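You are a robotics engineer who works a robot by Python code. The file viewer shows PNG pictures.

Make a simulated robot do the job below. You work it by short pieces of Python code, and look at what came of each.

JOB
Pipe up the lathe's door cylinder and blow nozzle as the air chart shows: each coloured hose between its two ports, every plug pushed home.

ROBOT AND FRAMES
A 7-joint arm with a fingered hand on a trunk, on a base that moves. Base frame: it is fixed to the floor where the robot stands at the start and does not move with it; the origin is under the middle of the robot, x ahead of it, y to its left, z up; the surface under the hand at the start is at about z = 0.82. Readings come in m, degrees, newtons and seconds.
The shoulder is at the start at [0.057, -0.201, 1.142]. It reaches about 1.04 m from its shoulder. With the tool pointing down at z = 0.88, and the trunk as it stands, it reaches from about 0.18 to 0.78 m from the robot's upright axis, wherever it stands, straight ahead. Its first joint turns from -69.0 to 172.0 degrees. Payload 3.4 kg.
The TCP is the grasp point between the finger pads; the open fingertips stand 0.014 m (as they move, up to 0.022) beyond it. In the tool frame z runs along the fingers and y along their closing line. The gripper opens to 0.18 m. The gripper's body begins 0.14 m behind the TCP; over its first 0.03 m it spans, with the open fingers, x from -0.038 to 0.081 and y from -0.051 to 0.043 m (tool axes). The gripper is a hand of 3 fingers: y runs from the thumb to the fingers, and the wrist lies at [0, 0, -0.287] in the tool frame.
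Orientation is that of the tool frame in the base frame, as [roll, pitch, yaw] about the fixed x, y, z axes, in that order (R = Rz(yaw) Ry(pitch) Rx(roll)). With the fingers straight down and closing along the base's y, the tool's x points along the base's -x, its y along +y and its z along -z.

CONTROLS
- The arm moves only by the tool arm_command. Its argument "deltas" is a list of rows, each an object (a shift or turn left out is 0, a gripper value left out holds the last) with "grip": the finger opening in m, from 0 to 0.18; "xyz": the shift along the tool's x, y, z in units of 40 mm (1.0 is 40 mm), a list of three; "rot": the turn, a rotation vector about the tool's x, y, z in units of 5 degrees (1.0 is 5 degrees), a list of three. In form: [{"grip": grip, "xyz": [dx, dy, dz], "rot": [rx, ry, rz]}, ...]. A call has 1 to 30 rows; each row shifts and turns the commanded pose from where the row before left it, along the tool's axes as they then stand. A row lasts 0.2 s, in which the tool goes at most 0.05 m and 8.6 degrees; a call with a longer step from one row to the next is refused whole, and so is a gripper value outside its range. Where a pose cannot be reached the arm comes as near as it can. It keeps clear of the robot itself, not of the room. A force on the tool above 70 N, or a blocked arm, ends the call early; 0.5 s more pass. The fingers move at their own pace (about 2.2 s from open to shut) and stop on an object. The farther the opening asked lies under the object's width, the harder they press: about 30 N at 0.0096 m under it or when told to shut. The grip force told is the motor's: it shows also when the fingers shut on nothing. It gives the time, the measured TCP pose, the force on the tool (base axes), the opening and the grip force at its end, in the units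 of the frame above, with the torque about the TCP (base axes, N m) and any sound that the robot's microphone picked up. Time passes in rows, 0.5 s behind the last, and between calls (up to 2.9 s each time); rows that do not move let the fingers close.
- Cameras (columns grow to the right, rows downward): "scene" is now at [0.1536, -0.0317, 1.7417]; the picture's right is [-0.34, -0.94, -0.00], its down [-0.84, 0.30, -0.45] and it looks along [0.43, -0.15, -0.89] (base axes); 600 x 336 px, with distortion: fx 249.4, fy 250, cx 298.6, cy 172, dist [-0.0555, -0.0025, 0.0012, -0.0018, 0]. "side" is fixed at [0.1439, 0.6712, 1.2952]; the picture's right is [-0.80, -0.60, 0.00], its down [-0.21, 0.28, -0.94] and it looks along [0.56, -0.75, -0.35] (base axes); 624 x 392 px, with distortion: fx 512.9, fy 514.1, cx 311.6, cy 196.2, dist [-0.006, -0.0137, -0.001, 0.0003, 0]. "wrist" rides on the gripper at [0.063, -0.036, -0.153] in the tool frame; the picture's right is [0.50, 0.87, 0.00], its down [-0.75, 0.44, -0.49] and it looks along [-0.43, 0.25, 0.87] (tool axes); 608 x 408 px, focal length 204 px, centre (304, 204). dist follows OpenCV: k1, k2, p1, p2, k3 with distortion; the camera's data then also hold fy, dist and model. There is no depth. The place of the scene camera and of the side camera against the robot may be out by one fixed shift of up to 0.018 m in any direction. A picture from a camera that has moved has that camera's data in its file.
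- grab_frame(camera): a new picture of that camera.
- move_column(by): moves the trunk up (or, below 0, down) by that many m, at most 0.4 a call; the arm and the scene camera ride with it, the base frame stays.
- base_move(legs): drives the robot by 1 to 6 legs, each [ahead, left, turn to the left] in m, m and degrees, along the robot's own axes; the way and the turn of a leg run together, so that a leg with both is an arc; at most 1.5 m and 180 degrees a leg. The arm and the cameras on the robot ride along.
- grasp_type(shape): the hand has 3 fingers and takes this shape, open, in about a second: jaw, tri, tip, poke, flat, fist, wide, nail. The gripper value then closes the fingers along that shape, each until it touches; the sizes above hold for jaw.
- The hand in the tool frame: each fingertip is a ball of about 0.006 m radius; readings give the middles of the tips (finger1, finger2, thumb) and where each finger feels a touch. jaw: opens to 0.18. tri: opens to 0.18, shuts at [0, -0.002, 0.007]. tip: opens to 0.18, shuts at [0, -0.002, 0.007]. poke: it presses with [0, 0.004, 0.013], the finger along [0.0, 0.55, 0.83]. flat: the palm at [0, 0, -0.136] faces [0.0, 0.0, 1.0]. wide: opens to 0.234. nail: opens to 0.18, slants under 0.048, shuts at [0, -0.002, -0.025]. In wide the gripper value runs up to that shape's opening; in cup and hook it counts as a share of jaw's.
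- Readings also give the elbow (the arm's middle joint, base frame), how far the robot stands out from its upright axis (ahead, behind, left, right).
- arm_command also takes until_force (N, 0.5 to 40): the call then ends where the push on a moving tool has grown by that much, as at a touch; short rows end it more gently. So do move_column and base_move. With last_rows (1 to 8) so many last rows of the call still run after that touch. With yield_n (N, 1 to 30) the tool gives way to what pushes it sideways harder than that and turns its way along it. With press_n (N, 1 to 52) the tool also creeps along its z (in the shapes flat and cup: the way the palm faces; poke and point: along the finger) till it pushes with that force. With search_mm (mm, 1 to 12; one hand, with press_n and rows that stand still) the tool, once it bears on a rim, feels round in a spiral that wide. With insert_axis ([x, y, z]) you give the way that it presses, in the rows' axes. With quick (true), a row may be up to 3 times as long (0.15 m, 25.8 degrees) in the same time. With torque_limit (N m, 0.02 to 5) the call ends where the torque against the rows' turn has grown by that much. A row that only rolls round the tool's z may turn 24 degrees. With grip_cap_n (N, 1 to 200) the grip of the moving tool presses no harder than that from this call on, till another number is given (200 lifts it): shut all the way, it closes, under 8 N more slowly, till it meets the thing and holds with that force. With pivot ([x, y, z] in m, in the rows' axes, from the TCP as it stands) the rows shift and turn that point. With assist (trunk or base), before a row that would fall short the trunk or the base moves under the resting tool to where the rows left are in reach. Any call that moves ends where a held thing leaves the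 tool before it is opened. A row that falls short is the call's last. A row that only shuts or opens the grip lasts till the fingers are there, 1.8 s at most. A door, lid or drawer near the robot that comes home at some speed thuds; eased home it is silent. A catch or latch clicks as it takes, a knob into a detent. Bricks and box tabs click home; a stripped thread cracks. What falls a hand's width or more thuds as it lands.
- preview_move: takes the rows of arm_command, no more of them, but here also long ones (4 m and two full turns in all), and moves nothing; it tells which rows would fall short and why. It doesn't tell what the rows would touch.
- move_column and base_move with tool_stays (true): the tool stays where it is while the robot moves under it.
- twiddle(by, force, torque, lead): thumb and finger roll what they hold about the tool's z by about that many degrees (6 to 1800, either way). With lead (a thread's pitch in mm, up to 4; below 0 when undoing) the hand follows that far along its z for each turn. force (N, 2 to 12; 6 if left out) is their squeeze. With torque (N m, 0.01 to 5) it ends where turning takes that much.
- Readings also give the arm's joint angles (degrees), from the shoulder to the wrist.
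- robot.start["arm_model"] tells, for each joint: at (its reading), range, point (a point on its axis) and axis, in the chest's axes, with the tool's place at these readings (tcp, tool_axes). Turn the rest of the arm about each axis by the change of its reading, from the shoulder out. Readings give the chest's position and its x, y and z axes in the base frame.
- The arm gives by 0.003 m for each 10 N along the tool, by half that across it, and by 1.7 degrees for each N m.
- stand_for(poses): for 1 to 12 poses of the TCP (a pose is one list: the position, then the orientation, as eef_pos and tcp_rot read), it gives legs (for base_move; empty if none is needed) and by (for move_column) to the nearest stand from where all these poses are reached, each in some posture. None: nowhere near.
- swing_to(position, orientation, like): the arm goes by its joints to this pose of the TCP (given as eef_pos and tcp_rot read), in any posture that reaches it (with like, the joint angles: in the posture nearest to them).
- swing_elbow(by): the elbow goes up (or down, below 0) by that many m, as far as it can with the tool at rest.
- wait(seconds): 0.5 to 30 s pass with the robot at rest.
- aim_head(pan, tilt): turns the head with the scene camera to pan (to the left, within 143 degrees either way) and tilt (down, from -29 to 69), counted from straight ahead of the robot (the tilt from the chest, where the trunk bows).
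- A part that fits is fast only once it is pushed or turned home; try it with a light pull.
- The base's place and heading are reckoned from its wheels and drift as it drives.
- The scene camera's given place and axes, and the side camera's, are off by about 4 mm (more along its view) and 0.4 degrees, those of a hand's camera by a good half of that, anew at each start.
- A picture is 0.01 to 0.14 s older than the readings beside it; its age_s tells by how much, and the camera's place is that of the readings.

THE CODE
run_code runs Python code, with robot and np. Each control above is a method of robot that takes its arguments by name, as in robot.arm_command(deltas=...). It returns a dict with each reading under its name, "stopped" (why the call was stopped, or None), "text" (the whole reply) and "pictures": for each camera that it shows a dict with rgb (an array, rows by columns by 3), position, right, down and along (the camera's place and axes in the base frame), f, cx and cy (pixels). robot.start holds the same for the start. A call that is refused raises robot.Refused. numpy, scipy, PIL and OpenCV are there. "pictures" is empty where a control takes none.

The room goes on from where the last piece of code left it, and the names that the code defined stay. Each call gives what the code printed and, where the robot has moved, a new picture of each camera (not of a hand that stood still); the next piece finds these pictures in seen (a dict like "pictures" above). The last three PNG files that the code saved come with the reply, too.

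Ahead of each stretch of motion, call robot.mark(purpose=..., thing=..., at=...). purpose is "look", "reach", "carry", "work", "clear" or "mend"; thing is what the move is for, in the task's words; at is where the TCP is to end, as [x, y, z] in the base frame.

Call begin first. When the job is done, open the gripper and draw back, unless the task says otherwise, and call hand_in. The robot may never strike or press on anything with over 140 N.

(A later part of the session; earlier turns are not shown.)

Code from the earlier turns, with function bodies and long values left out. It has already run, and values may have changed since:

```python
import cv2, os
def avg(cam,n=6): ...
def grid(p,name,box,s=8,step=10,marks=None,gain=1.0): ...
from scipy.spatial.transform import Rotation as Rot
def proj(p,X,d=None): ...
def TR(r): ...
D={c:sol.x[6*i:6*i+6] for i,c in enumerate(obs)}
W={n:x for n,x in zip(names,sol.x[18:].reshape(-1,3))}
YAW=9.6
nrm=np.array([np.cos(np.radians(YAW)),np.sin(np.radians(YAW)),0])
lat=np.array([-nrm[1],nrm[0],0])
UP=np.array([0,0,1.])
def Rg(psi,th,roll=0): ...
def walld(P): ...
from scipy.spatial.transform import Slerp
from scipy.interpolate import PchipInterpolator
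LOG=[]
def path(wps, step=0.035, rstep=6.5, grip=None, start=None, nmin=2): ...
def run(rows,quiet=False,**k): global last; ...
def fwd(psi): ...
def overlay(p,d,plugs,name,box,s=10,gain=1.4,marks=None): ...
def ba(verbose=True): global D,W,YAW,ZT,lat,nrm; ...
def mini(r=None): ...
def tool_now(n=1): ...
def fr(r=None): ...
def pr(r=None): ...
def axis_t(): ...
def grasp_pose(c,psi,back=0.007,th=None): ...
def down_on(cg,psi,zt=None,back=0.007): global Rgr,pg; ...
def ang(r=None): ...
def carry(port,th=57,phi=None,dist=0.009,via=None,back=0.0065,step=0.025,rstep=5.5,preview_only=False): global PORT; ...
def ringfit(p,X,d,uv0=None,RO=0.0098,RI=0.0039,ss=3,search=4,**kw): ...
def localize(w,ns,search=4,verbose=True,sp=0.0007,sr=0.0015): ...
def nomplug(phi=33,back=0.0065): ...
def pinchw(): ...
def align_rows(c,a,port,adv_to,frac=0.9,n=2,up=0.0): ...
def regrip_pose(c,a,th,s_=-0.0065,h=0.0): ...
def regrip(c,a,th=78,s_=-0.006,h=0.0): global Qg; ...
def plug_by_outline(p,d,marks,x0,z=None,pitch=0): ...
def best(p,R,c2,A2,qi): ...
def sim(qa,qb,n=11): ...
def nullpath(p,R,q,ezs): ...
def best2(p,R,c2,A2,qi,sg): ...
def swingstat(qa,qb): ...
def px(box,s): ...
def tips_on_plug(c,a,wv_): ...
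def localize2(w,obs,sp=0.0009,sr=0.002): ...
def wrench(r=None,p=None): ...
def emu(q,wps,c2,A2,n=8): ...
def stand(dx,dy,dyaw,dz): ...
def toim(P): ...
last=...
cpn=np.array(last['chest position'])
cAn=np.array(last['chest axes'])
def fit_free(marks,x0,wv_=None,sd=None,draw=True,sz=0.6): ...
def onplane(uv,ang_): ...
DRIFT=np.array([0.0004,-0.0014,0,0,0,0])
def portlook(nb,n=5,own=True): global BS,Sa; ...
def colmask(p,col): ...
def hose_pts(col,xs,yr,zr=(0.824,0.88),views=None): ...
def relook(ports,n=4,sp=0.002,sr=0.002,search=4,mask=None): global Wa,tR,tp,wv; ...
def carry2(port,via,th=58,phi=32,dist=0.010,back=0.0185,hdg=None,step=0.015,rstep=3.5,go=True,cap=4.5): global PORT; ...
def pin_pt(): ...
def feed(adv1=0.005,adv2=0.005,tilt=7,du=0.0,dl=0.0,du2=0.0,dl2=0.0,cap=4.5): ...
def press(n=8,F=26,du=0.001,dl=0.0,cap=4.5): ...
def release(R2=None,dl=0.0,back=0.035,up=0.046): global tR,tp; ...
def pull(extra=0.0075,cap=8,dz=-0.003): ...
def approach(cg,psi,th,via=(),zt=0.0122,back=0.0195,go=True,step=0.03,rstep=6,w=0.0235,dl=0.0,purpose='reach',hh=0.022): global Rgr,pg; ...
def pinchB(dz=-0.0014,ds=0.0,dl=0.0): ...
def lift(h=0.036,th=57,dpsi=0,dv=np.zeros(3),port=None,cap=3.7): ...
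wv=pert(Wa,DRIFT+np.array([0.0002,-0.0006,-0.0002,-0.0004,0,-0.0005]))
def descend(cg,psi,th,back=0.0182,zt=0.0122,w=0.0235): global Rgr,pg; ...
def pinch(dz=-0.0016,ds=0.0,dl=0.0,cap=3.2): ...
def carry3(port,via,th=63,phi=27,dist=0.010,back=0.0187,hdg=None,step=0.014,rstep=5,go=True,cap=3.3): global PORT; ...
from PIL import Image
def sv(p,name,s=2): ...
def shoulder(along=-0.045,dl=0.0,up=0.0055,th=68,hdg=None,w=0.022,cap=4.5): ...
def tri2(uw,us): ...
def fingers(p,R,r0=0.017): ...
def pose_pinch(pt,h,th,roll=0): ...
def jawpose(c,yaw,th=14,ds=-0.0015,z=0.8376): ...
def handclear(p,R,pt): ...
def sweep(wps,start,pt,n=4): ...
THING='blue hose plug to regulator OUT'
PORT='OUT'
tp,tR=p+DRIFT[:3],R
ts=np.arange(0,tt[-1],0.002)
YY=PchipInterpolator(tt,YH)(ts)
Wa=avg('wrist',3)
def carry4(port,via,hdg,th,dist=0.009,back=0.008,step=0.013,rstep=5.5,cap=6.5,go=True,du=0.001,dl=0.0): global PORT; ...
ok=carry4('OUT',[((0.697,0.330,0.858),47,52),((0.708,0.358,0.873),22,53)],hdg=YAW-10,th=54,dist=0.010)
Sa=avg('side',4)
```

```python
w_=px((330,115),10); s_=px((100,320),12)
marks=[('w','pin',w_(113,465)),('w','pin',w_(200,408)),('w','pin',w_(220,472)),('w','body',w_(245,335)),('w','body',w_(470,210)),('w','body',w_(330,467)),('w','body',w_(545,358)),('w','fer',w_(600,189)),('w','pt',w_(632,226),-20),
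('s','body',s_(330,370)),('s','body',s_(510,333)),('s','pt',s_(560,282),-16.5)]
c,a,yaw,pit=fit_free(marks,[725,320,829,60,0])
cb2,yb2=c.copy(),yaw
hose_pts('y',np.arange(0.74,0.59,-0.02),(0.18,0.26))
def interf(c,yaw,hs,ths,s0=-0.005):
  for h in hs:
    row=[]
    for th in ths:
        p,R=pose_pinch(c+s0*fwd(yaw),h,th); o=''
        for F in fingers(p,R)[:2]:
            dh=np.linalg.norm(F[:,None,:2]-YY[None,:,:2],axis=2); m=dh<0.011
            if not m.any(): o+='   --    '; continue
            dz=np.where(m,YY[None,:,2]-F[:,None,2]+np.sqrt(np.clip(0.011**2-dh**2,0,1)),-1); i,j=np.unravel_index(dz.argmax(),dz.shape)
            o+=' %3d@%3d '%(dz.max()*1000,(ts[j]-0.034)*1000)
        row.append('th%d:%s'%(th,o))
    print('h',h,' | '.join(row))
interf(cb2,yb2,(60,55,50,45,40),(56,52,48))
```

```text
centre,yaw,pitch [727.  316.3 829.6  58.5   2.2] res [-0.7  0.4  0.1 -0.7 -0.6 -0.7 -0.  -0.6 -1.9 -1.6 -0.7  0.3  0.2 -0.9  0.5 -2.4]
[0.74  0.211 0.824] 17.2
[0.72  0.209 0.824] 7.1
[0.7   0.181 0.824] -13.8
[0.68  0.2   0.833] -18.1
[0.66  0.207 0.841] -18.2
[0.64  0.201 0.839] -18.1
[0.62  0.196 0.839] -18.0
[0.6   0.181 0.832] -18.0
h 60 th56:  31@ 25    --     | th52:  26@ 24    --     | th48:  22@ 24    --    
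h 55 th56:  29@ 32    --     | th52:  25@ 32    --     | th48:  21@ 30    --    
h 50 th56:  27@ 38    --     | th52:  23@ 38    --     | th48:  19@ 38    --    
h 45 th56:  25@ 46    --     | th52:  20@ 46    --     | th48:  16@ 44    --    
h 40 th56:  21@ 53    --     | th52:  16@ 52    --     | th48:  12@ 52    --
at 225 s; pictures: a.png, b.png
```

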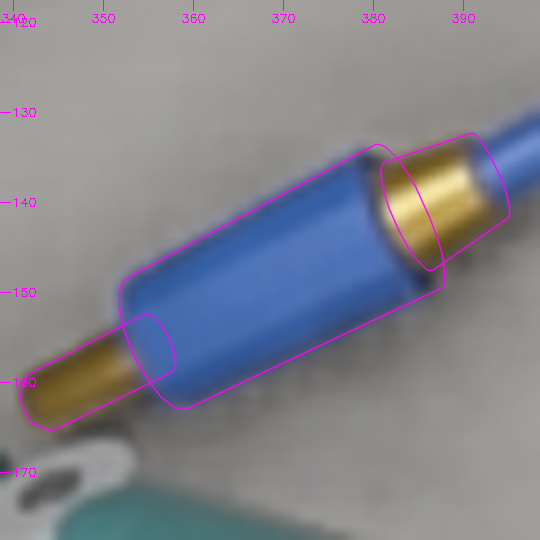

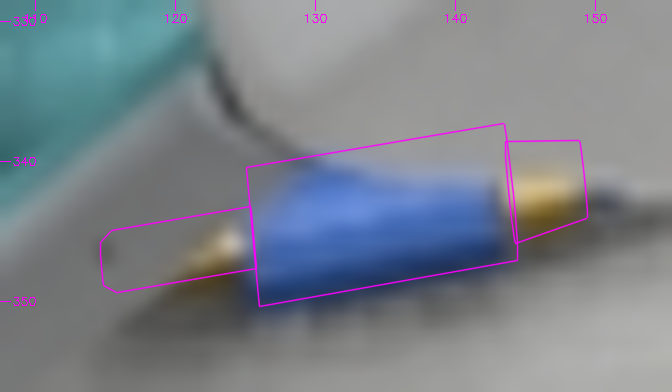

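```python
cb2[2]=0.8283
pj,Rj=jawpose(cb2,yb2,th=14,ds=-0.001,z=0.8368)
wps=[(tp+np.array([-0.008,-0.02,0.004]),Slerp([0,1],Rot.from_matrix([tR,Rj]))(0.5).as_matrix()),(pj+0.024*UP,Rj),(pj+0.010*UP,Rj)]
rows=path(wps,step=0.016,rstep=7,start=(tp,tR)); rows[0]['grip']=0.036
t=robot.preview_move(deltas=rows)['text']; print(len(rows),t)
# clearance of the front finger from the regulator face at the grasp
print([round(float(((F-W['OUT'])@nrm)[(F[:,2]<0.915)&((F-W['OUT'])@lat>-0.045)].max(initial=-1)*1000)) for F in fingers(pj,Rj,0.025)])
if t.startswith('every'):
    robot.mark(purpose='mend',thing=THING,at=[float(v) for v in pj])
    run(rows,quiet=True,grip_cap_n=4); mini(); print(last['joint angles'])
    relook(['OUT'],n=3); Sa=avg('side',3); print(tp,wps[-1][0])
    u=proj(wv,cb2,D['wrist'])[0]; overlay(wv,D['wrist'],[(cb2,fwd(yb2))],'a.png',(u[0]-50,u[1]-45,u[0]+50,u[1]+45),s=9,gain=1.3); print(u)
    u=proj(Sa,cb2,D['side'])[0]; overlay(Sa,D['side'],[(cb2,fwd(yb2))],'b.png',(u[0]-40,u[1]-50,u[0]+40,u[1]+15),s=10,gain=1.3); print(u)
```

```text
10 every row is in reach
fingertips at the last pose, as now bent (base frame): [[0.716, 0.316, 0.84], [0.723, 0.326, 0.84], [0.729, 0.315, 0.843]]
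[-1000, -55, -1000]
227.5 w 0.0347 F 0.1 ft [0.1, -0.6, 0.6] tips [[21.0, 11.7, 6.8], [-21.0, 11.8, 8.0], [0.1, -23.6, 7.6]] touch None None
[106.7, -4.9, -72.3, 50.3, -115.0, 105.3, 91.7]
OUT [ 1.9 -1.8] 5.9; pert [ 0.0011 -0.0005  0.0003 -0.0002 -0.0007 -0.0007] res [-0.2 -0.1]
[0.7212 0.3176 0.8471] [0.7217 0.3183 0.8468]
[301.1333 181.4382]
[134.9329 344.5486]
at 227 s; pictures: scene, wrist, side, a.png, b.png
```

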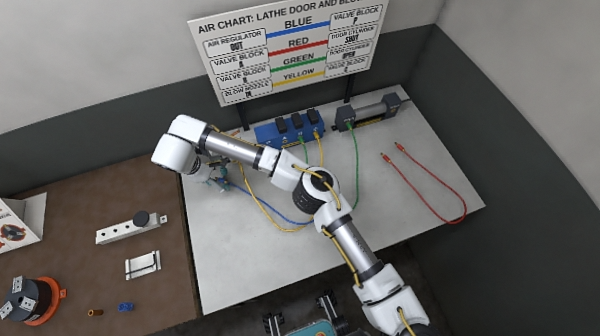

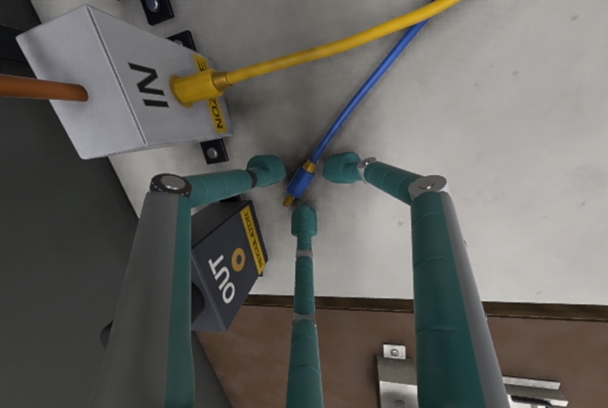

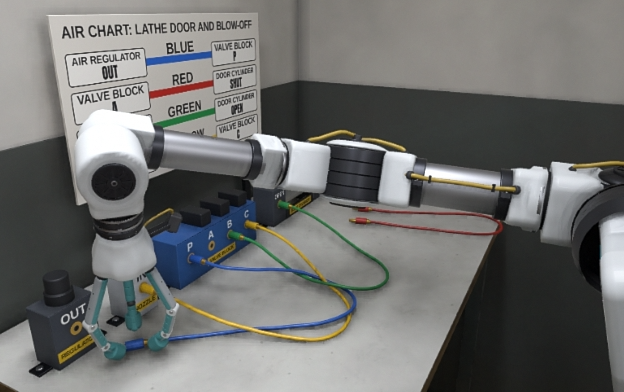

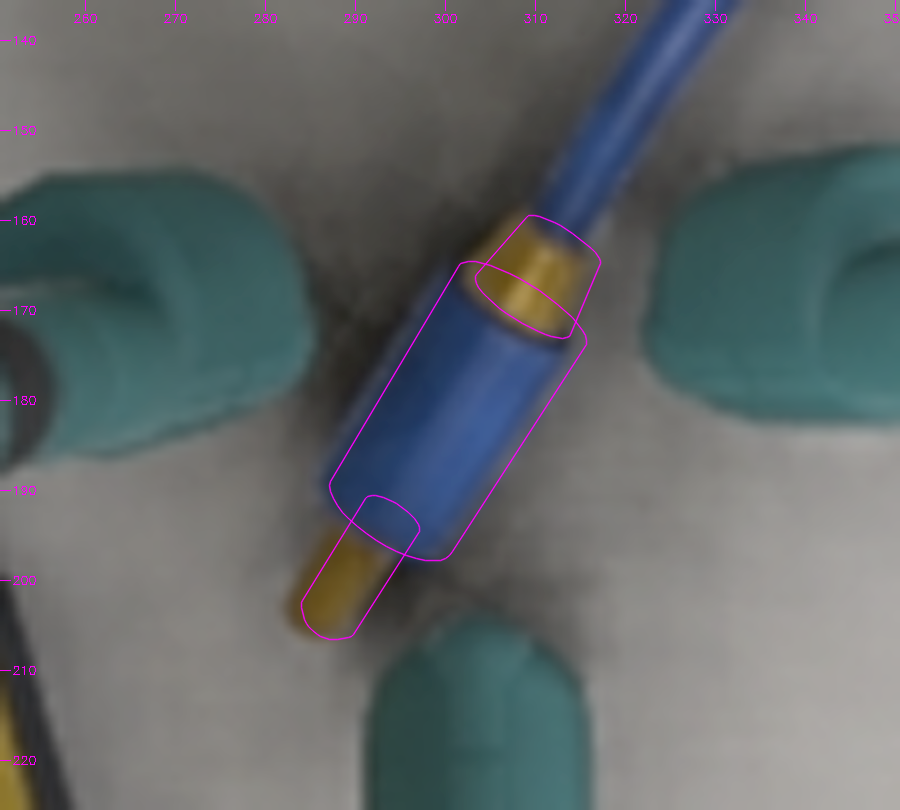

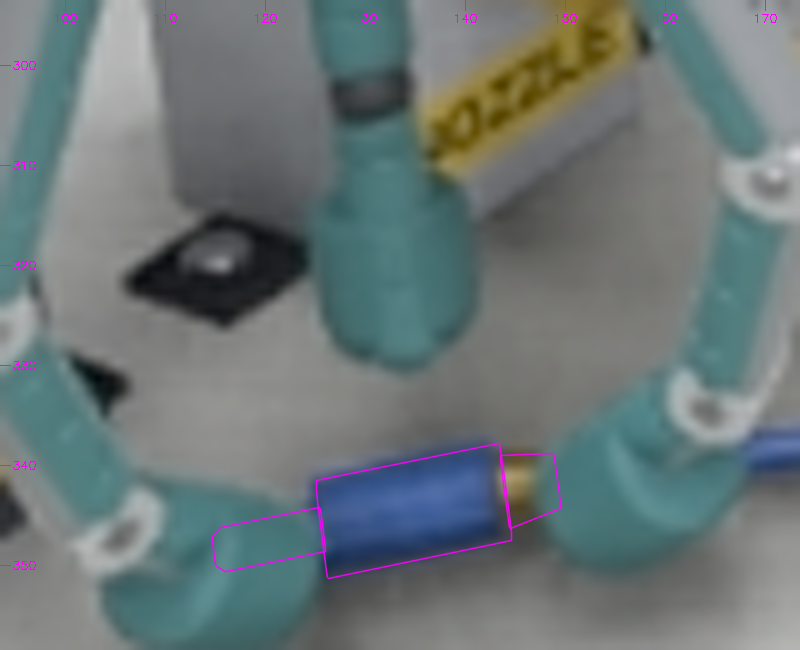

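```python
pj2=pj+0.001*fwd(yb2-90)
rows=path([(pj2,Rj)],step=0.008,start=(tp,tR))+[{'grip':0.022},{'grip':0.004},{},{}]
run(rows,quiet=True,grip_cap_n=5.5); mini(); print(last.get('mean force'),last['eef_pos'])
if last['finger_force']>2 and last['touch'] and all(t is not None for t in last['touch']):
    W_=[jawpose(np.array([x,y,0.8283]),h,z=z) for x,y,h,z in [(0.695,0.36,66,0.8372),(0.662,0.425,72,0.8372),(0.672,0.405,62,0.8372),(0.690,0.368,52,0.8370)]]
    rows=path(W_,step=0.016,rstep=4,start=(pj2,Rj))
    t=robot.preview_move(deltas=rows)['text']; print(len(rows),t)
    if t.startswith('every'):
        robot.mark(purpose='mend',thing=THING,at=[float(v) for v in W_[-1][0]])
        run(rows+[{}],quiet=True,grip_cap_n=5.5); mini(); print(last['eef_pos'],last['joint angles'])
relook(['OUT'],n=3); Sa=avg('side',3)
grid(Wa,'a.png',(260,135,350,220),s=9,step=5,gain=1.5)
```

```text
229.8 w 0.0206 F 5.4 ft [-0.4, -0.2, 0.7] tips [[10.6, 6.9, 7.0], [-9.3, 6.6, 5.0], [0.7, -14.3, 5.4]] touch [[0.0085, 0.003, 0.0083], [-0.0096, 0.0022, 0.0092], [0.0004, -0.0114, 0.0082]] None
[-0.08, -0.22, 0.85] [0.7229, 0.3215, 0.8371]
14 every row is in reach
fingertips at the last pose, as now bent (base frame): [[0.673, 0.368, 0.83], [0.686, 0.383, 0.831], [0.697, 0.363, 0.835]]
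233.3 w 0.0204 F 5.1 ft [-0.7, 1.2, 2.4] tips [[11.2, 6.4, 5.6], [-11.2, 4.8, 6.8], [0.5, -13.1, 5.9]] touch [[0.0087, 0.0017, 0.0096], [-0.0107, 0.0012, 0.0106], [0.0009, -0.0106, 0.0079]] None
[0.6837, 0.3735, 0.8392] [107.1, -13.3, -73.2, 43.4, -115.1, 105.0, 100.7]
OUT unusable;
at 233 s; pictures: scene, wrist, side, a.png
```

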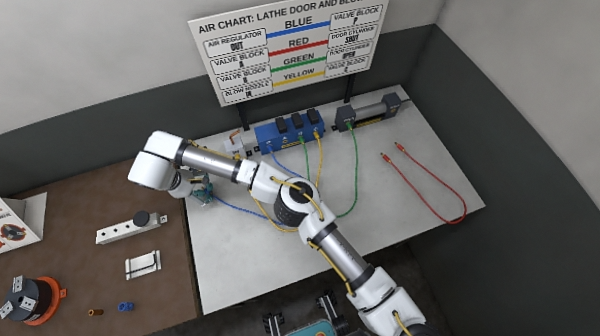

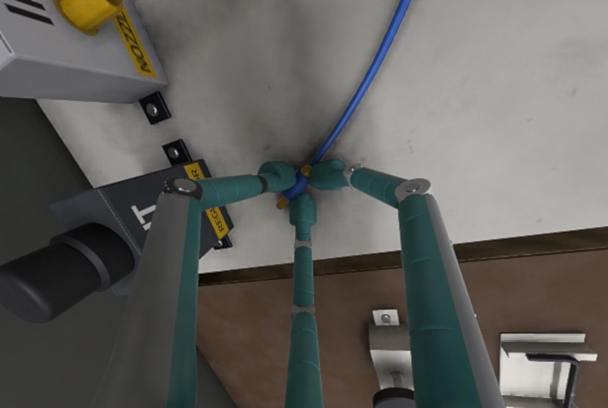

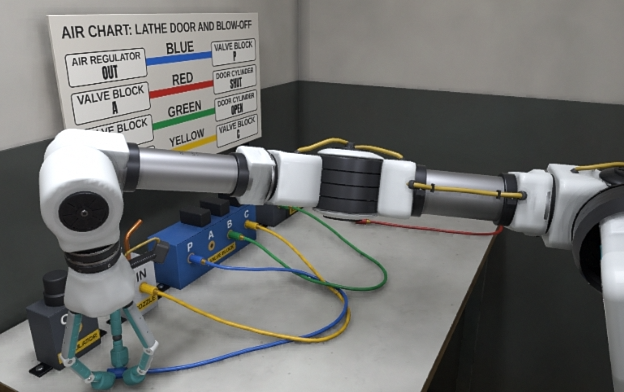

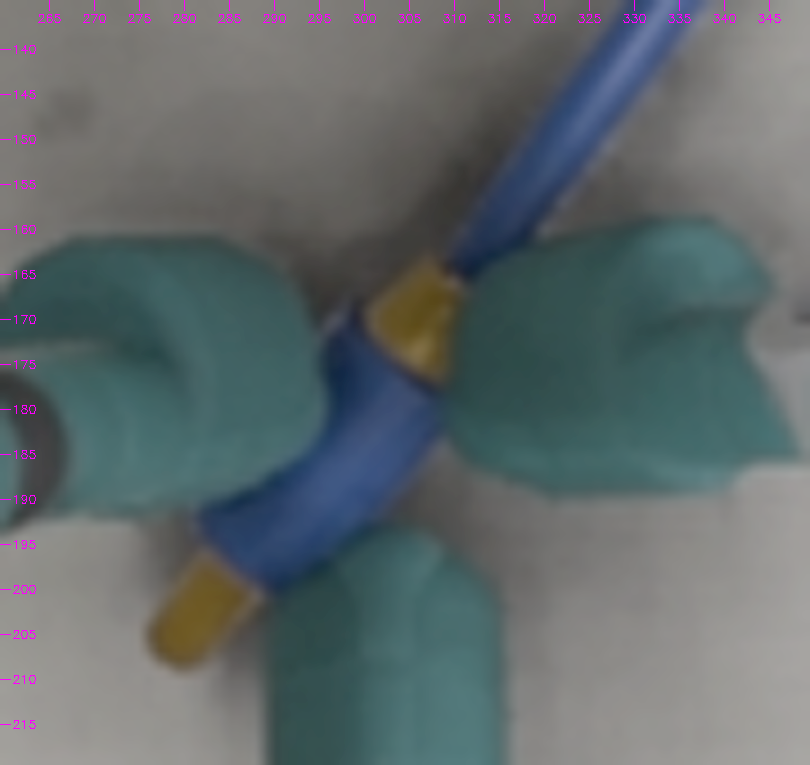

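```python
psi=64.
cg=np.array([0.686,0.358,0.8283])
pg,Rgr=grasp_pose(cg,psi,back=0.006,th=56); pg[2]=ZT+0.0122
wps=[(tp+0.018*UP,tR),(pg+0.04*UP-0.002*fwd(psi),Slerp([0,1],Rot.from_matrix([tR,Rgr]))(0.6).as_matrix()),(pg+0.026*UP-0.004*fwd(psi),Rgr)]
rows=[{'grip':0.034}]+path(wps,step=0.02,rstep=7.6,start=(tp,tR))
t=robot.preview_move(deltas=rows)['text']; print(len(rows),t)
if t.startswith('every'):
    robot.mark(purpose='mend',thing=THING,at=[float(v) for v in pg])
    run(rows,quiet=True,grip_cap_n=3); mini(); print(last['eef_pos'],last['joint angles'])
    relook(['OUT'],n=3); Sa=avg('side',3)
    grid(Wa,'a.png',(300,140,400,240),s=9,step=5,gain=1.4)
    grid(Sa,'b.png',(80,340,180,392),s=10,step=5,gain=1.3)
```

```text
18 every row is in reach
fingertips at the last pose, as now bent (base frame): [[0.691, 0.344, 0.853], [0.672, 0.355, 0.853], [0.686, 0.36, 0.869]]
238.4 w 0.0342 F 0.0 ft [0.5, -0.8, 0.5] tips [[19.9, 11.7, 6.5], [-19.1, 10.6, 7.2], [-0.5, -24.6, 6.8]] touch None None
[0.6816, 0.348, 0.8595] [96.9, 32.4, -79.2, 102.6, -114.2, 44.1, 21.9]
OUT [ 3.  -0.2] 6.0; pert [ 0.0012 -0.0012 -0.0008 -0.001  -0.0002 -0.0011] res [ 0.3 -0.1]
at 238 s; pictures: scene, wrist, side, a.png, b.png
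```

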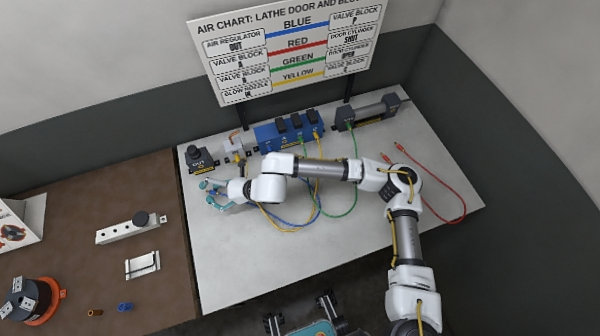

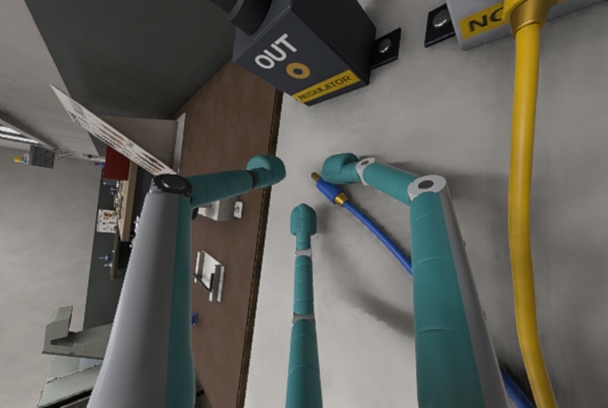

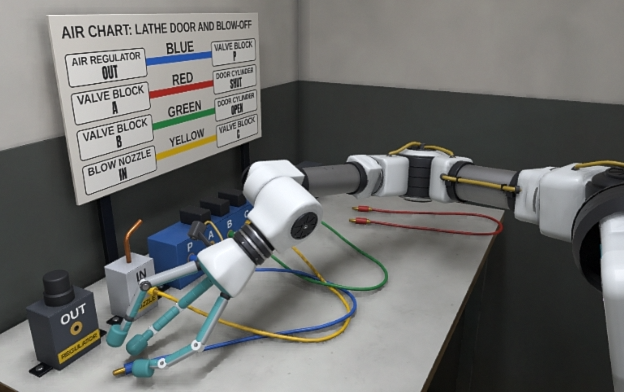

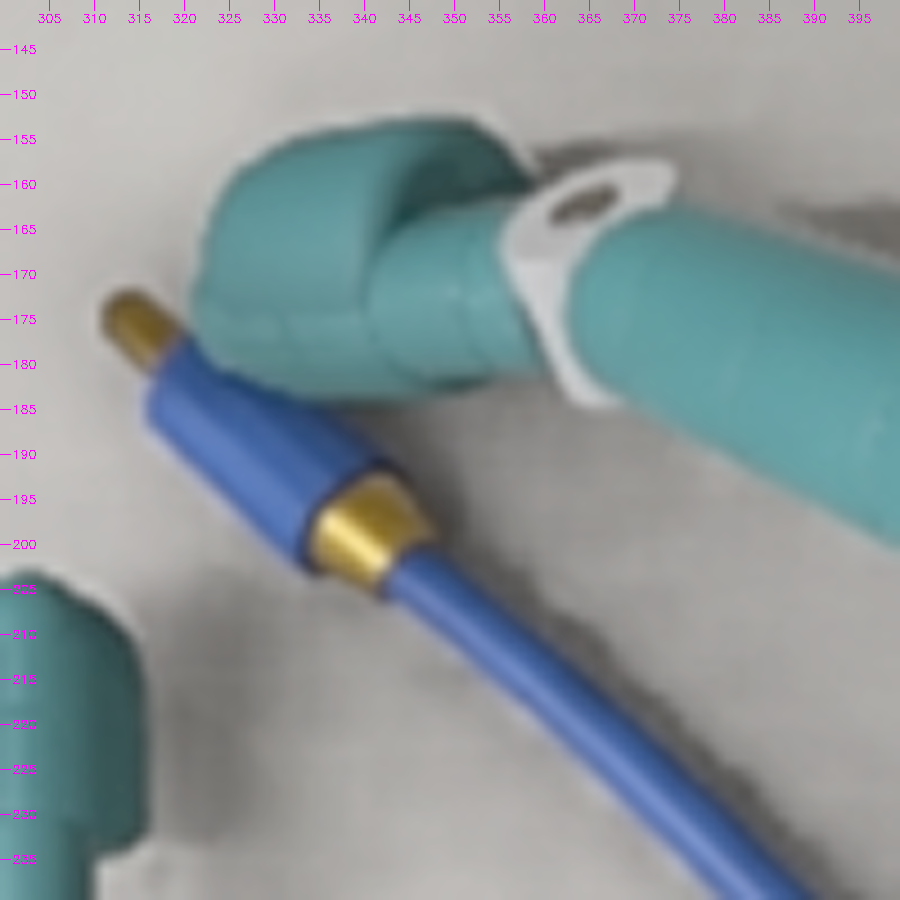

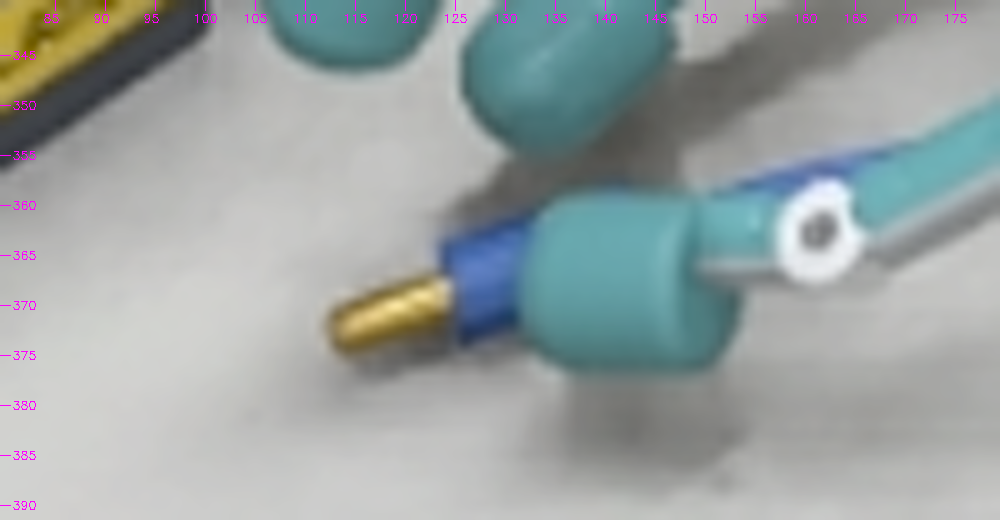

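```python
w_=px((300,140),9); s_=px((80,340),10)
marks=[('w','pin',w_(103,322)),('w','pin',w_(135,290)),('w','pin',w_(172,318)),('w','pin',w_(140,365)),('w','body',w_(150,423)),('w','body',w_(290,555)),('w','body',w_(372,448)),('w','fer',w_(365,590)),('w','fer',w_(428,518)),('w','pt',w_(412,572),-20),
('s','pt',s_(332,333),28),('s','body',s_(450,239)),('s','body',s_(520,220)),('s','body',s_(470,344)),('s','pin',s_(400,288)),('s','pin',s_(410,340))]
c,a,yaw,pit=fit_free(marks,[685,355,829,68,0])
cb2,yb2=c.copy(),yaw
hose_pts('y',np.arange(0.72,0.59,-0.02),(0.18,0.26))
YH=np.array([[0.7955,0.247,0.870],[0.762,0.2415,0.870],[0.74,0.238,0.867],[0.72,0.234,0.864],[0.70,0.229,0.859],[0.68,0.224,0.853],[0.66,0.218,0.849],[0.64,0.211,0.845],[0.60,0.197,0.839]])
tt=np.r_[0,np.cumsum(np.linalg.norm(np.diff(YH,axis=0),axis=1))]; ts=np.arange(0,tt[-1],0.002); YY=PchipInterpolator(tt,YH)(ts)
interf(cb2,yb2,(70,66,62),(57,55),s0=-0.006)
```

```text
centre,yaw,pitch [686.7 345.8 827.9  69.2   0.2] res [-2.7  0.   0.3  0.7 -0.3 -0.9  0.  -1.  -2.8 -0.1  0.3 -1.2 -1.8  1.8 -0.1  0.5 -0.6 -0.3 -0.1  1.1]
[0.72  0.233 0.87 ] -6.1
[0.7   0.228 0.858] -12.3
[0.68  0.222 0.852] -11.1
[0.66  0.215 0.84 ] -7.8
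[0.64  0.207 0.843] -11.6
[0.62  0.198 0.84 ] -11.1
[0.6   0.193 0.839] -11.6
h 70 th57: -10@ 74    --     | th55: -16@ 74    --    
h 66 th57: -17@ 82    --     | th55: -23@ 86    --    
h 62 th57: -25@ 96    --     | th55: -32@ 98    --
at 238 s; pictures: a.png, b.png
```

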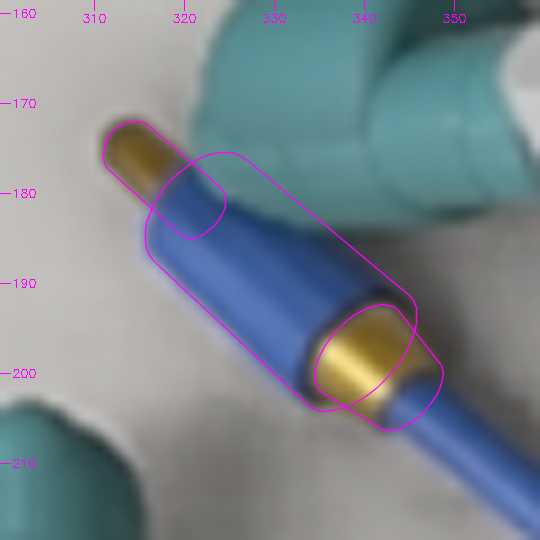

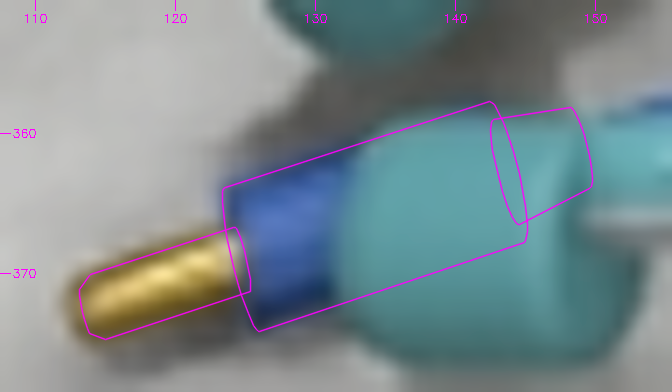

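```python
psi=68.5
ok=descend(cb2,psi,56.5,back=0.0062,zt=0.0122,w=0.0235)
relook(['OUT'],n=3); print(tp,pg)
T_=tips_on_plug(cb2,fwd(yb2),wv)
overlay(wv,D['wrist'],[(cb2,fwd(yb2))],'a.png',(265,140,345,220),s=10,gain=1.5)
```

```text
4 every row is in reach
240.2 w 0.0217 F 0.0 ft [0.4, -0.9, 5.1] tips [[14.9, 7.5, 7.0], [-14.8, 7.4, 7.3], [-0.1, -17.9, 7.0]] touch [[0.0222, 0.0154, 0.0065], [-0.0211, 0.0156, 0.0074], None] None
mean [0.01, -0.33, 3.06] [93.7, 34.7, -80.2, 100.2, -107.1, 38.5, 9.6]
OUT [0.8 1.7] 6.8; pert [ 0.0001 -0.0007 -0.0014 -0.0012  0.0004 -0.0003] res [0.2 0. ]
[0.6832 0.3367 0.8371] [0.6835 0.3377 0.8345]
tips on plug (s,left,up) [[-8.2, -14.8, -0.9], [-7.5, 14.9, -1.0], [5.9, 0.0, 20.4]]
at 240 s; pictures: scene, wrist, side, a.png
```

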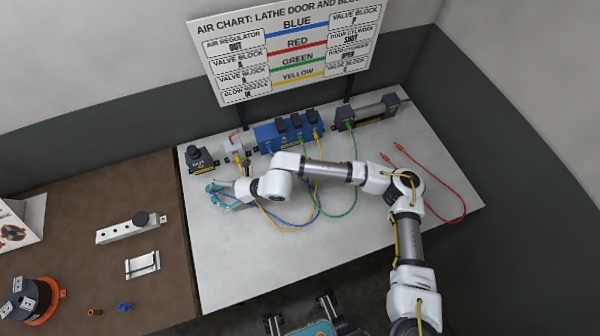

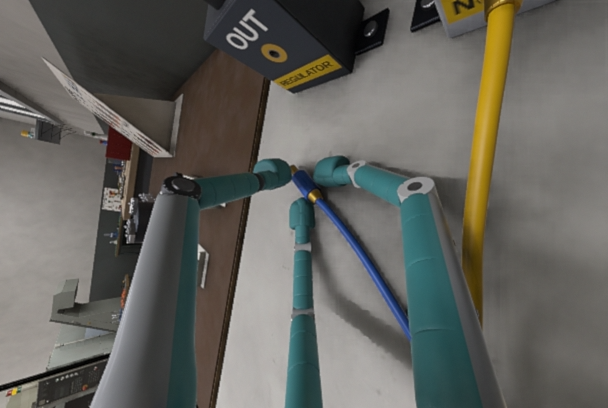

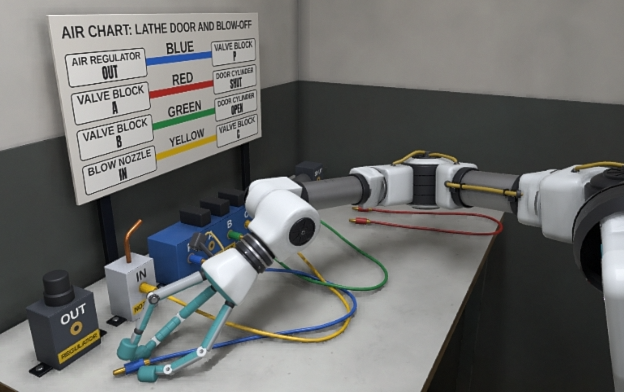

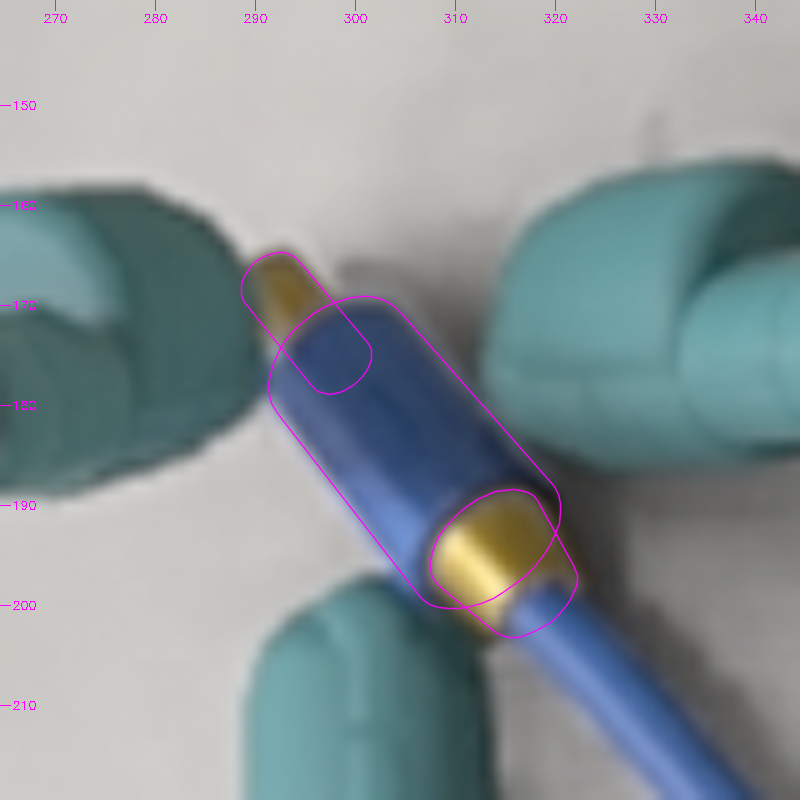

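```python
ok=pinchB(dz=-0.0018,ds=0.0005); print(ok)
if ok:
    run([{},{},{}],quiet=True,grip_cap_n=11.5); mini()
Wa=avg('wrist',3); grid(Wa,'a.png',(270,140,350,220),s=10,step=5,gain=1.6)
```

```text
241.3 w 0.0154 F 3.6 ft [-0.1, -1.2, 3.0] tips [[11.8, 4.0, 7.1], [-12.9, 4.9, 7.5], [-0.1, -11.3, 6.1]] touch [[0.0124, 0.0065, 0.0064], [-0.0104, 0.0057, 0.0072], [0.0001, -0.0072, 0.0087]] None
sep 24.7
True
242.1 w 0.0156 F 11.4 ft [0.7, 0.6, 2.3] tips [[11.2, 2.8, 5.6], [-11.1, 2.7, 5.8], [-0.4, -9.8, 5.4]] touch [[0.008, 0.0022, 0.0066], [-0.0071, 0.0034, 0.0062], [0.0005, -0.0064, 0.0068]] None
at 242 s; pictures: scene, wrist, side, a.png
```

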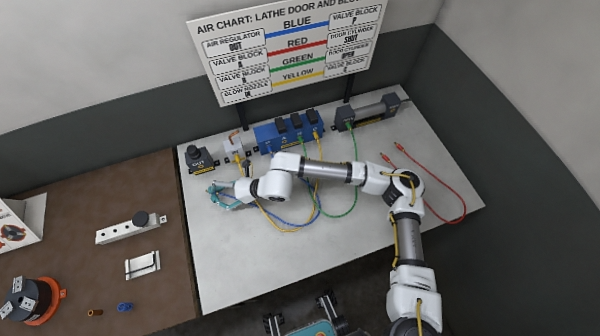

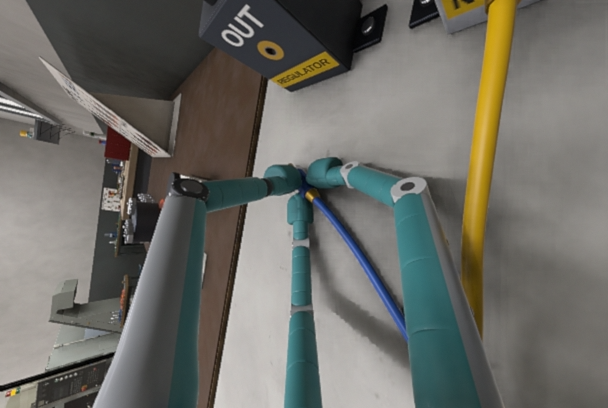

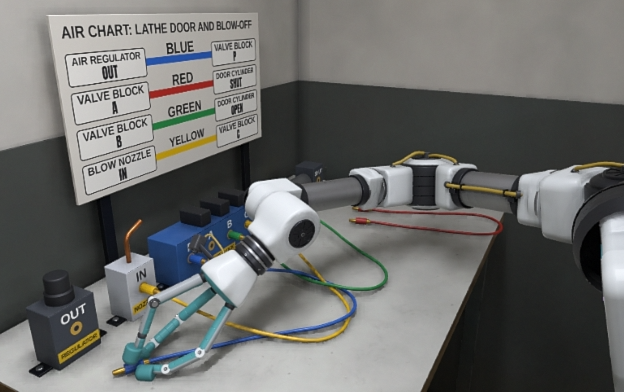

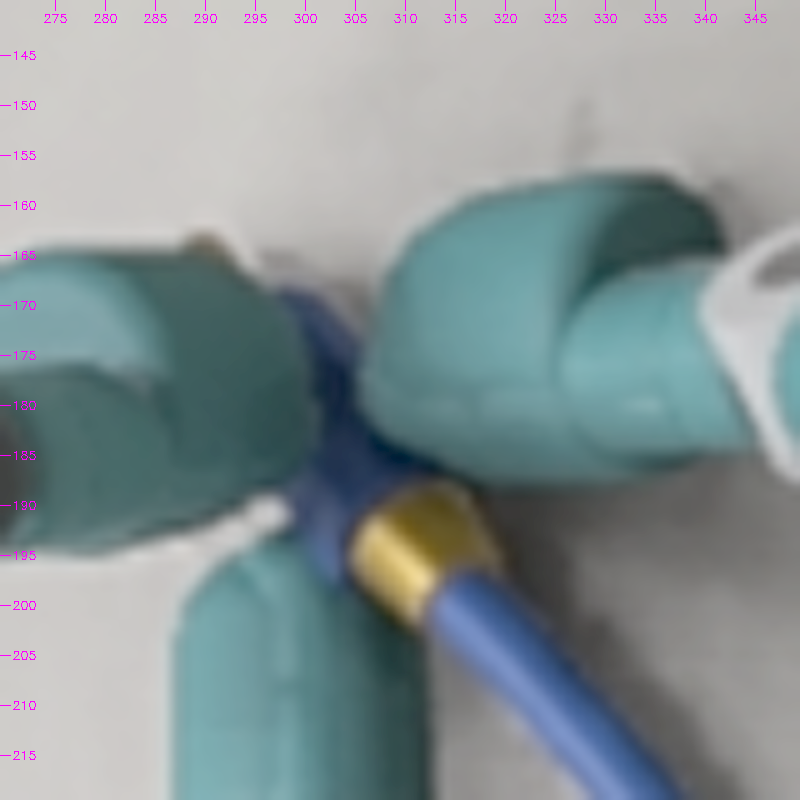

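```python
ok=carry4('OUT',[((0.692,0.375,0.848),62,57),((0.700,0.402,0.856),44,57.5),((0.705,0.382,0.870),18,58)],hdg=YAW-7,th=58.5,dist=0.009,back=0.007,cap=11.5,step=0.015,rstep=6)
if ok: portlook([],n=4)
```

```text
15 [0.727 0.368 0.878] every row is in reach | emu [  98.   -1.  -76.   90. -158.  103.   81.] min wall 0.349 min elbow z 0.98
245.1 w 0.0083 F 11.2 ft [-0.1, -0.3, 0.7] tips [[4.9, 1.4, 4.8], [-4.1, 2.8, 4.6], [-0.5, -4.3, 4.2]] touch None stopped in row 13: the held thing left the tool; the commanded pose is now the measured one
[-0.1 -0.3  0.7] [98.8, 7.4, -78.2, 100.3, -151.2, 88.3, 74.4]
at 245 s; pictures: scene, wrist, side
```

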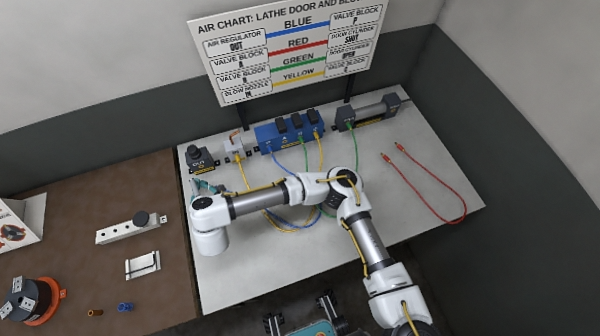

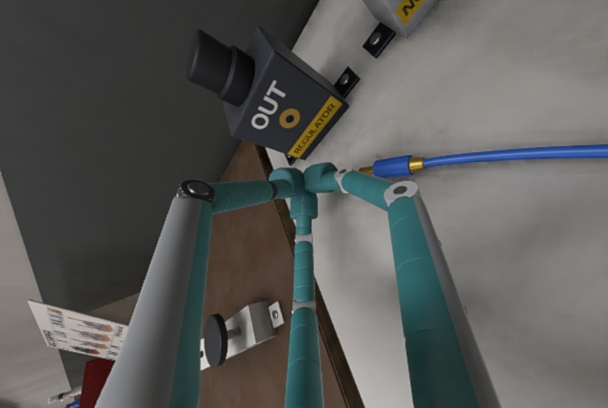

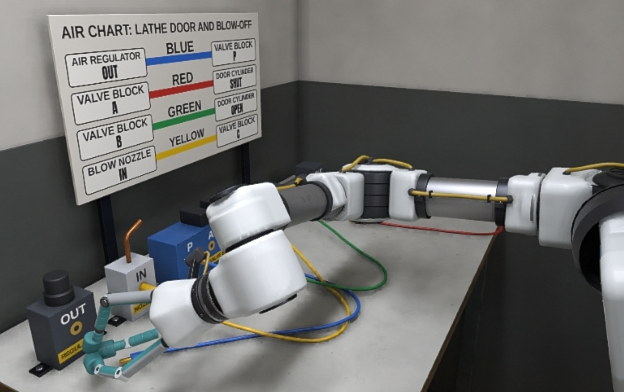

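```python
print([ (i,list(LOG[i]['pictures'].keys())) for i in (83,84,85,86,87,88,97,98,110)])
tiles=[]
for i in (83,84,85,86,87,88,97,98):
    p=LOG[i]['pictures'].get('wrist')
    if p is None: continue
    t=cv2.resize(p['rgb'][150:225,275:345],None,fx=5,fy=5,interpolation=cv2.INTER_CUBIC); t=(255*(t/255.)**(1/1.6)).astype(np.uint8).copy()
    cv2.putText(t,str(i),(5,20),0,0.7,(255,0,255),2); tiles.append(t)
if tiles:
    while len(tiles)%4: tiles.append(0*tiles[0])
    Image.fromarray(np.vstack([np.hstack(tiles[k:k+4]) for k in range(0,len(tiles),4)])).save('a.png')
for i in (83,84,85,86,87,88,97,98,109,110,len(LOG)-2): print(i,LOG[i]['finger_force'],(np.array(LOG[i]['fingertips'])*1000).round(1).tolist(),(np.array([t if t else [0,0,0] for t in LOG[i]['touch']])*1000).round(1).tolist())
print(last['text'])
```

```text
[(83, []), (84, []), (85, []), (86, []), (87, []), (88, []), (97, []), (98, []), (110, [])]
83 3.8 [[11.9, 4.8, 6.2], [-12.1, 4.8, 6.3], [0.0, -11.3, 5.6]] [[6.3, 4.9, 7.4], [-7.4, 4.2, 7.2], [-0.4, -7.2, 8.5]]
84 3.8 [[11.9, 4.8, 6.2], [-12.1, 4.8, 6.3], [0.2, -10.0, 6.4]] [[7.3, 5.1, 7.0], [-6.7, 4.9, 7.0], [0.1, -4.5, 8.8]]
85 3.2 [[11.9, 4.8, 6.2], [-12.1, 4.8, 6.3], [0.2, -10.0, 6.4]] [[7.3, 4.5, 6.8], [-7.4, 4.7, 7.2], [-0.5, -4.7, 9.0]]
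86 3.2 [[12.9, 4.4, 7.6], [-10.6, 5.4, 7.5], [-0.5, -8.9, 5.6]] [[7.9, 4.6, 7.0], [-6.9, 4.9, 7.8], [-0.2, -4.5, 9.6]]
87 3.8 [[12.9, 4.4, 7.6], [-10.6, 5.4, 7.5], [-0.5, -9.6, 4.2]] [[7.4, 4.7, 7.5], [-6.8, 6.7, 8.3], [-0.8, -3.8, 8.7]]
88 4.5 [[12.7, 3.5, 6.9], [-10.6, 5.4, 7.5], [-0.6, -7.5, 5.6]] [[8.6, 4.7, 6.7], [-6.9, 6.6, 9.4], [-0.5, -4.1, 8.4]]
97 6.9 [[12.6, 4.6, 6.2], [-11.5, 4.3, 6.1], [0.0, -11.2, 4.8]] [[9.3, 4.9, 5.4], [-8.0, 5.3, 6.1], [0.0, -7.1, 7.5]]
98 6.6 [[12.6, 4.6, 6.2], [-11.5, 4.3, 6.1], [-0.8, -9.5, 5.3]] [[8.0, 4.5, 6.3], [-6.9, 3.9, 5.6], [0.3, -4.6, 8.3]]
109 3.9 [[13.0, 5.1, 6.8], [-12.8, 5.8, 6.3], [1.0, -12.1, 6.6]] [[9.3, 5.7, 6.7], [-10.6, 6.2, 7.7], [-0.2, -8.1, 8.1]]
110 6.2 [[12.2, 4.3, 5.6], [-11.1, 4.5, 5.6], [-0.2, -12.0, 5.1]] [[8.0, 4.3, 7.0], [-7.3, 4.3, 6.5], [0.1, -7.2, 8.1]]
118 11.4 [[11.2, 2.8, 5.6], [-11.1, 2.7, 5.8], [-0.4, -9.8, 5.4]] [[8.0, 2.2, 6.6], [-7.1, 3.4, 6.2], [0.5, -6.4, 6.8]]
clock: 245.1
eef_pos: [0.7043, 0.3872, 0.8678]
tcp_rot: [-122.3, -0.2, -68.2]
ft_force: [-0.1, -0.3, 0.7]
torque: [-0.01, -0.02, -0.01]
width: 0.0083
finger_force: 11.2
shape: jaw
fingertips: [[0.0049, 0.0014, 0.0048], [-0.0041, 0.0028, 0.0046], [-0.0005, -0.0043, 0.0042]]
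joint angles: [98.8, 7.4, -78.2, 100.3, -151.2, 88.3, 74.4]
elbow: [0.5528, -0.0567, 1.0048]
joints allow a turn about the tool's z of: [110.0, -300.0]
trunk travel left (down, up): [-0.155, 0.388]
robot x, y, heading: [0.0359, 0.0809, 10.1]
stands out: [0.726, 0.27, 0.268, 0.284]
chest position: [0.1204, 0.0926, 1.0492]
chest axes: [[0.9482, 0.1692, -0.2689], [-0.1751, 0.9845, 0.0019], [0.2651, 0.0453, 0.9632]]
head pan, tilt: [-19.9, 62.7]
stopped in row 13: the held thing left the tool; the commanded pose is now the measured one
at 245 s; pictures: none, as the robot has not moved
```

```python
relook(['OUT'],n=4); Sa=avg('side',4)
grid(Wa,'a.png',(350,135,440,195),s=10,step=5,gain=1.2)
grid(Sa,'b.png',(100,335,170,380),s=12,step=5,gain=1.2)
```

```text
OUT [0.2 1.1] 5.1; pert [-0.0003 -0.0003 -0.0007 -0.0004  0.0005 -0.0001] res [0.1 0. ]
at 245 s; pictures: a.png, b.png
```

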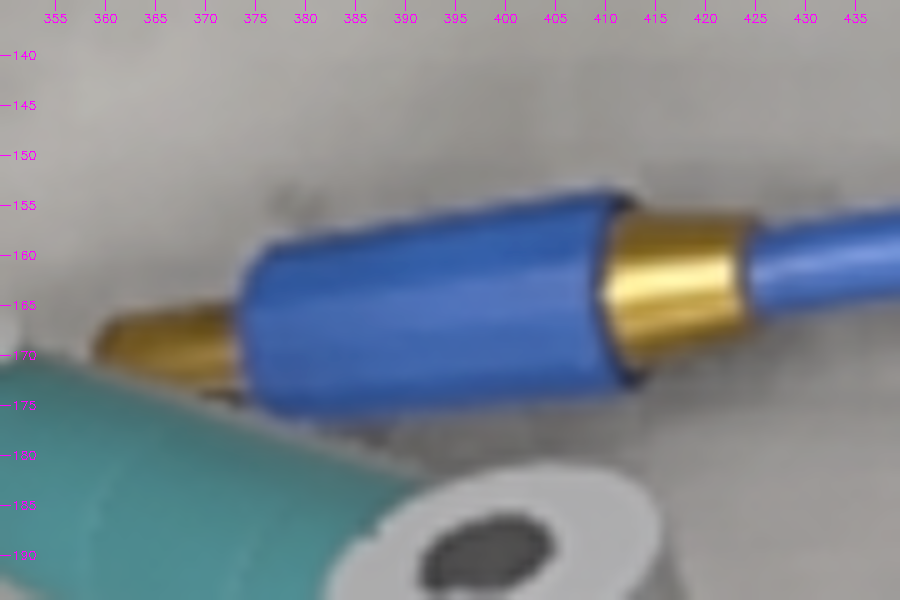

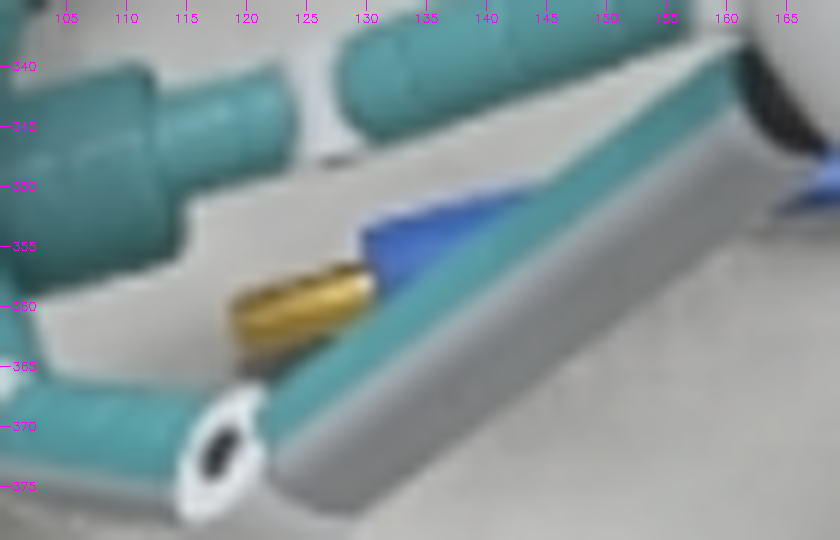

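```python
w_=px((350,135),10); s_=px((100,335),12)
marks=[('w','pin',w_(95,345)),('w','pin',w_(130,316)),('w','pin',w_(210,303)),('w','body',w_(290,243)),('w','body',w_(590,190)),('w','body',w_(320,418)),('w','body',w_(600,395)),('w','fer',w_(730,214)),('w','fer',w_(735,338)),('w','pt',w_(757,273),-20),
('s','pt',s_(236,324),28),('s','body',s_(380,226)),('s','body',s_(510,192)),('s','pin',s_(300,281)),('s','pin',s_(300,336))]
c,a,yaw,pit=fit_free(marks,[700,330,829,66,0])
cb2,yb2=c.copy(),yaw
interf(cb2,yb2,(66,62,58,54),(56,54),s0=-0.006)
```

```text
centre,yaw,pitch [697.6 327.6 828.5  62.9   0.1] res [-1.7  0.   0.9 -0.1  0.2 -0.7  0.  -1.  -0.  -0.7 -0.3 -3.1  0.2  1.8 -0.5 -0.5 -0.5 -0.4 -0.2]
h 66 th56:  21@ 50    --     | th54:  18@ 50    --    
h 62 th56:  19@ 55    --     | th54:  16@ 53    --    
h 58 th56:  17@ 62    --     | th54:  14@ 62    --    
h 54 th56:  14@ 68    --     | th54:  11@ 68    --
at 245 s; pictures: a.png, b.png
```

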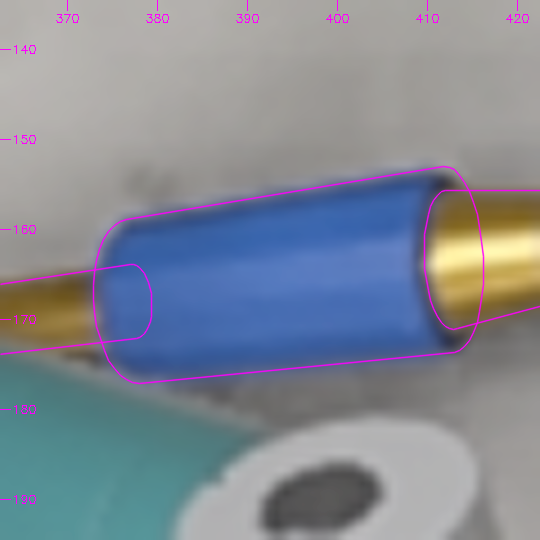

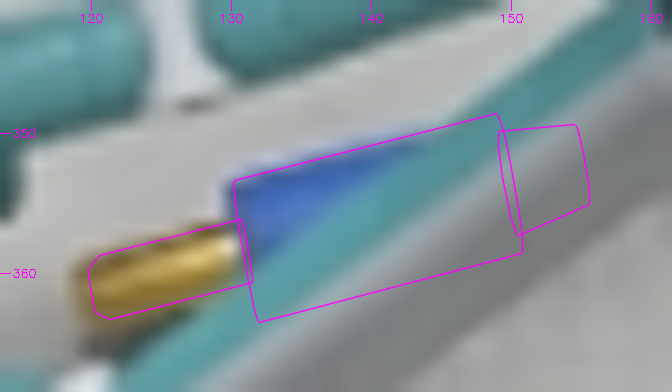

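```python
psi=60.5
cg=cb2-0.006*fwd(yb2)
mid=(np.array([0.697,0.352,0.874]),Rg(40,56.5))
ok=approach(cg,psi,55,via=[mid],zt=0.0122,back=0.0,step=0.022,hh=0.028,w=0.0245,purpose='mend')
relook(['OUT'],n=3); Sa=avg('side',3); print(tp,pg)
T_=tips_on_plug(cb2,fwd(yb2),wv)
overlay(wv,D['wrist'],[(cb2,fwd(yb2))],'a.png',(265,140,345,220),s=10,gain=1.5)
```

```text
14 every row is in reach | emu [  95.   35.  -79.  103. -117.   44.   24.] min wall 0.345 min elbow z 0.99
249.0 w 0.0244 F 0.1 ft [0.6, -0.8, 6.7] tips [[17.0, 7.1, 7.0], [-14.4, 6.5, 7.4], [-0.4, -19.2, 6.8]] touch [[0.0225, 0.0163, 0.0069], [-0.0221, 0.0162, 0.0067], None] None
mean [0.58, -0.63, 5.12] [94.7, 34.6, -78.7, 104.0, -118.1, 45.6, 25.0]
OUT [1.7 1. ] 6.4; pert [ 0.0005 -0.0008 -0.0012 -0.0011  0.0002 -0.0006] res [ 0.2 -0. ]
[0.6942 0.3222 0.8363] [0.6938 0.3202 0.8345]
tips on plug (s,left,up) [[-5.5, -16.5, -1.9], [-3.4, 14.8, -1.7], [10.2, 0.3, 19.7]]
at 249 s; pictures: scene, wrist, side, a.png
```

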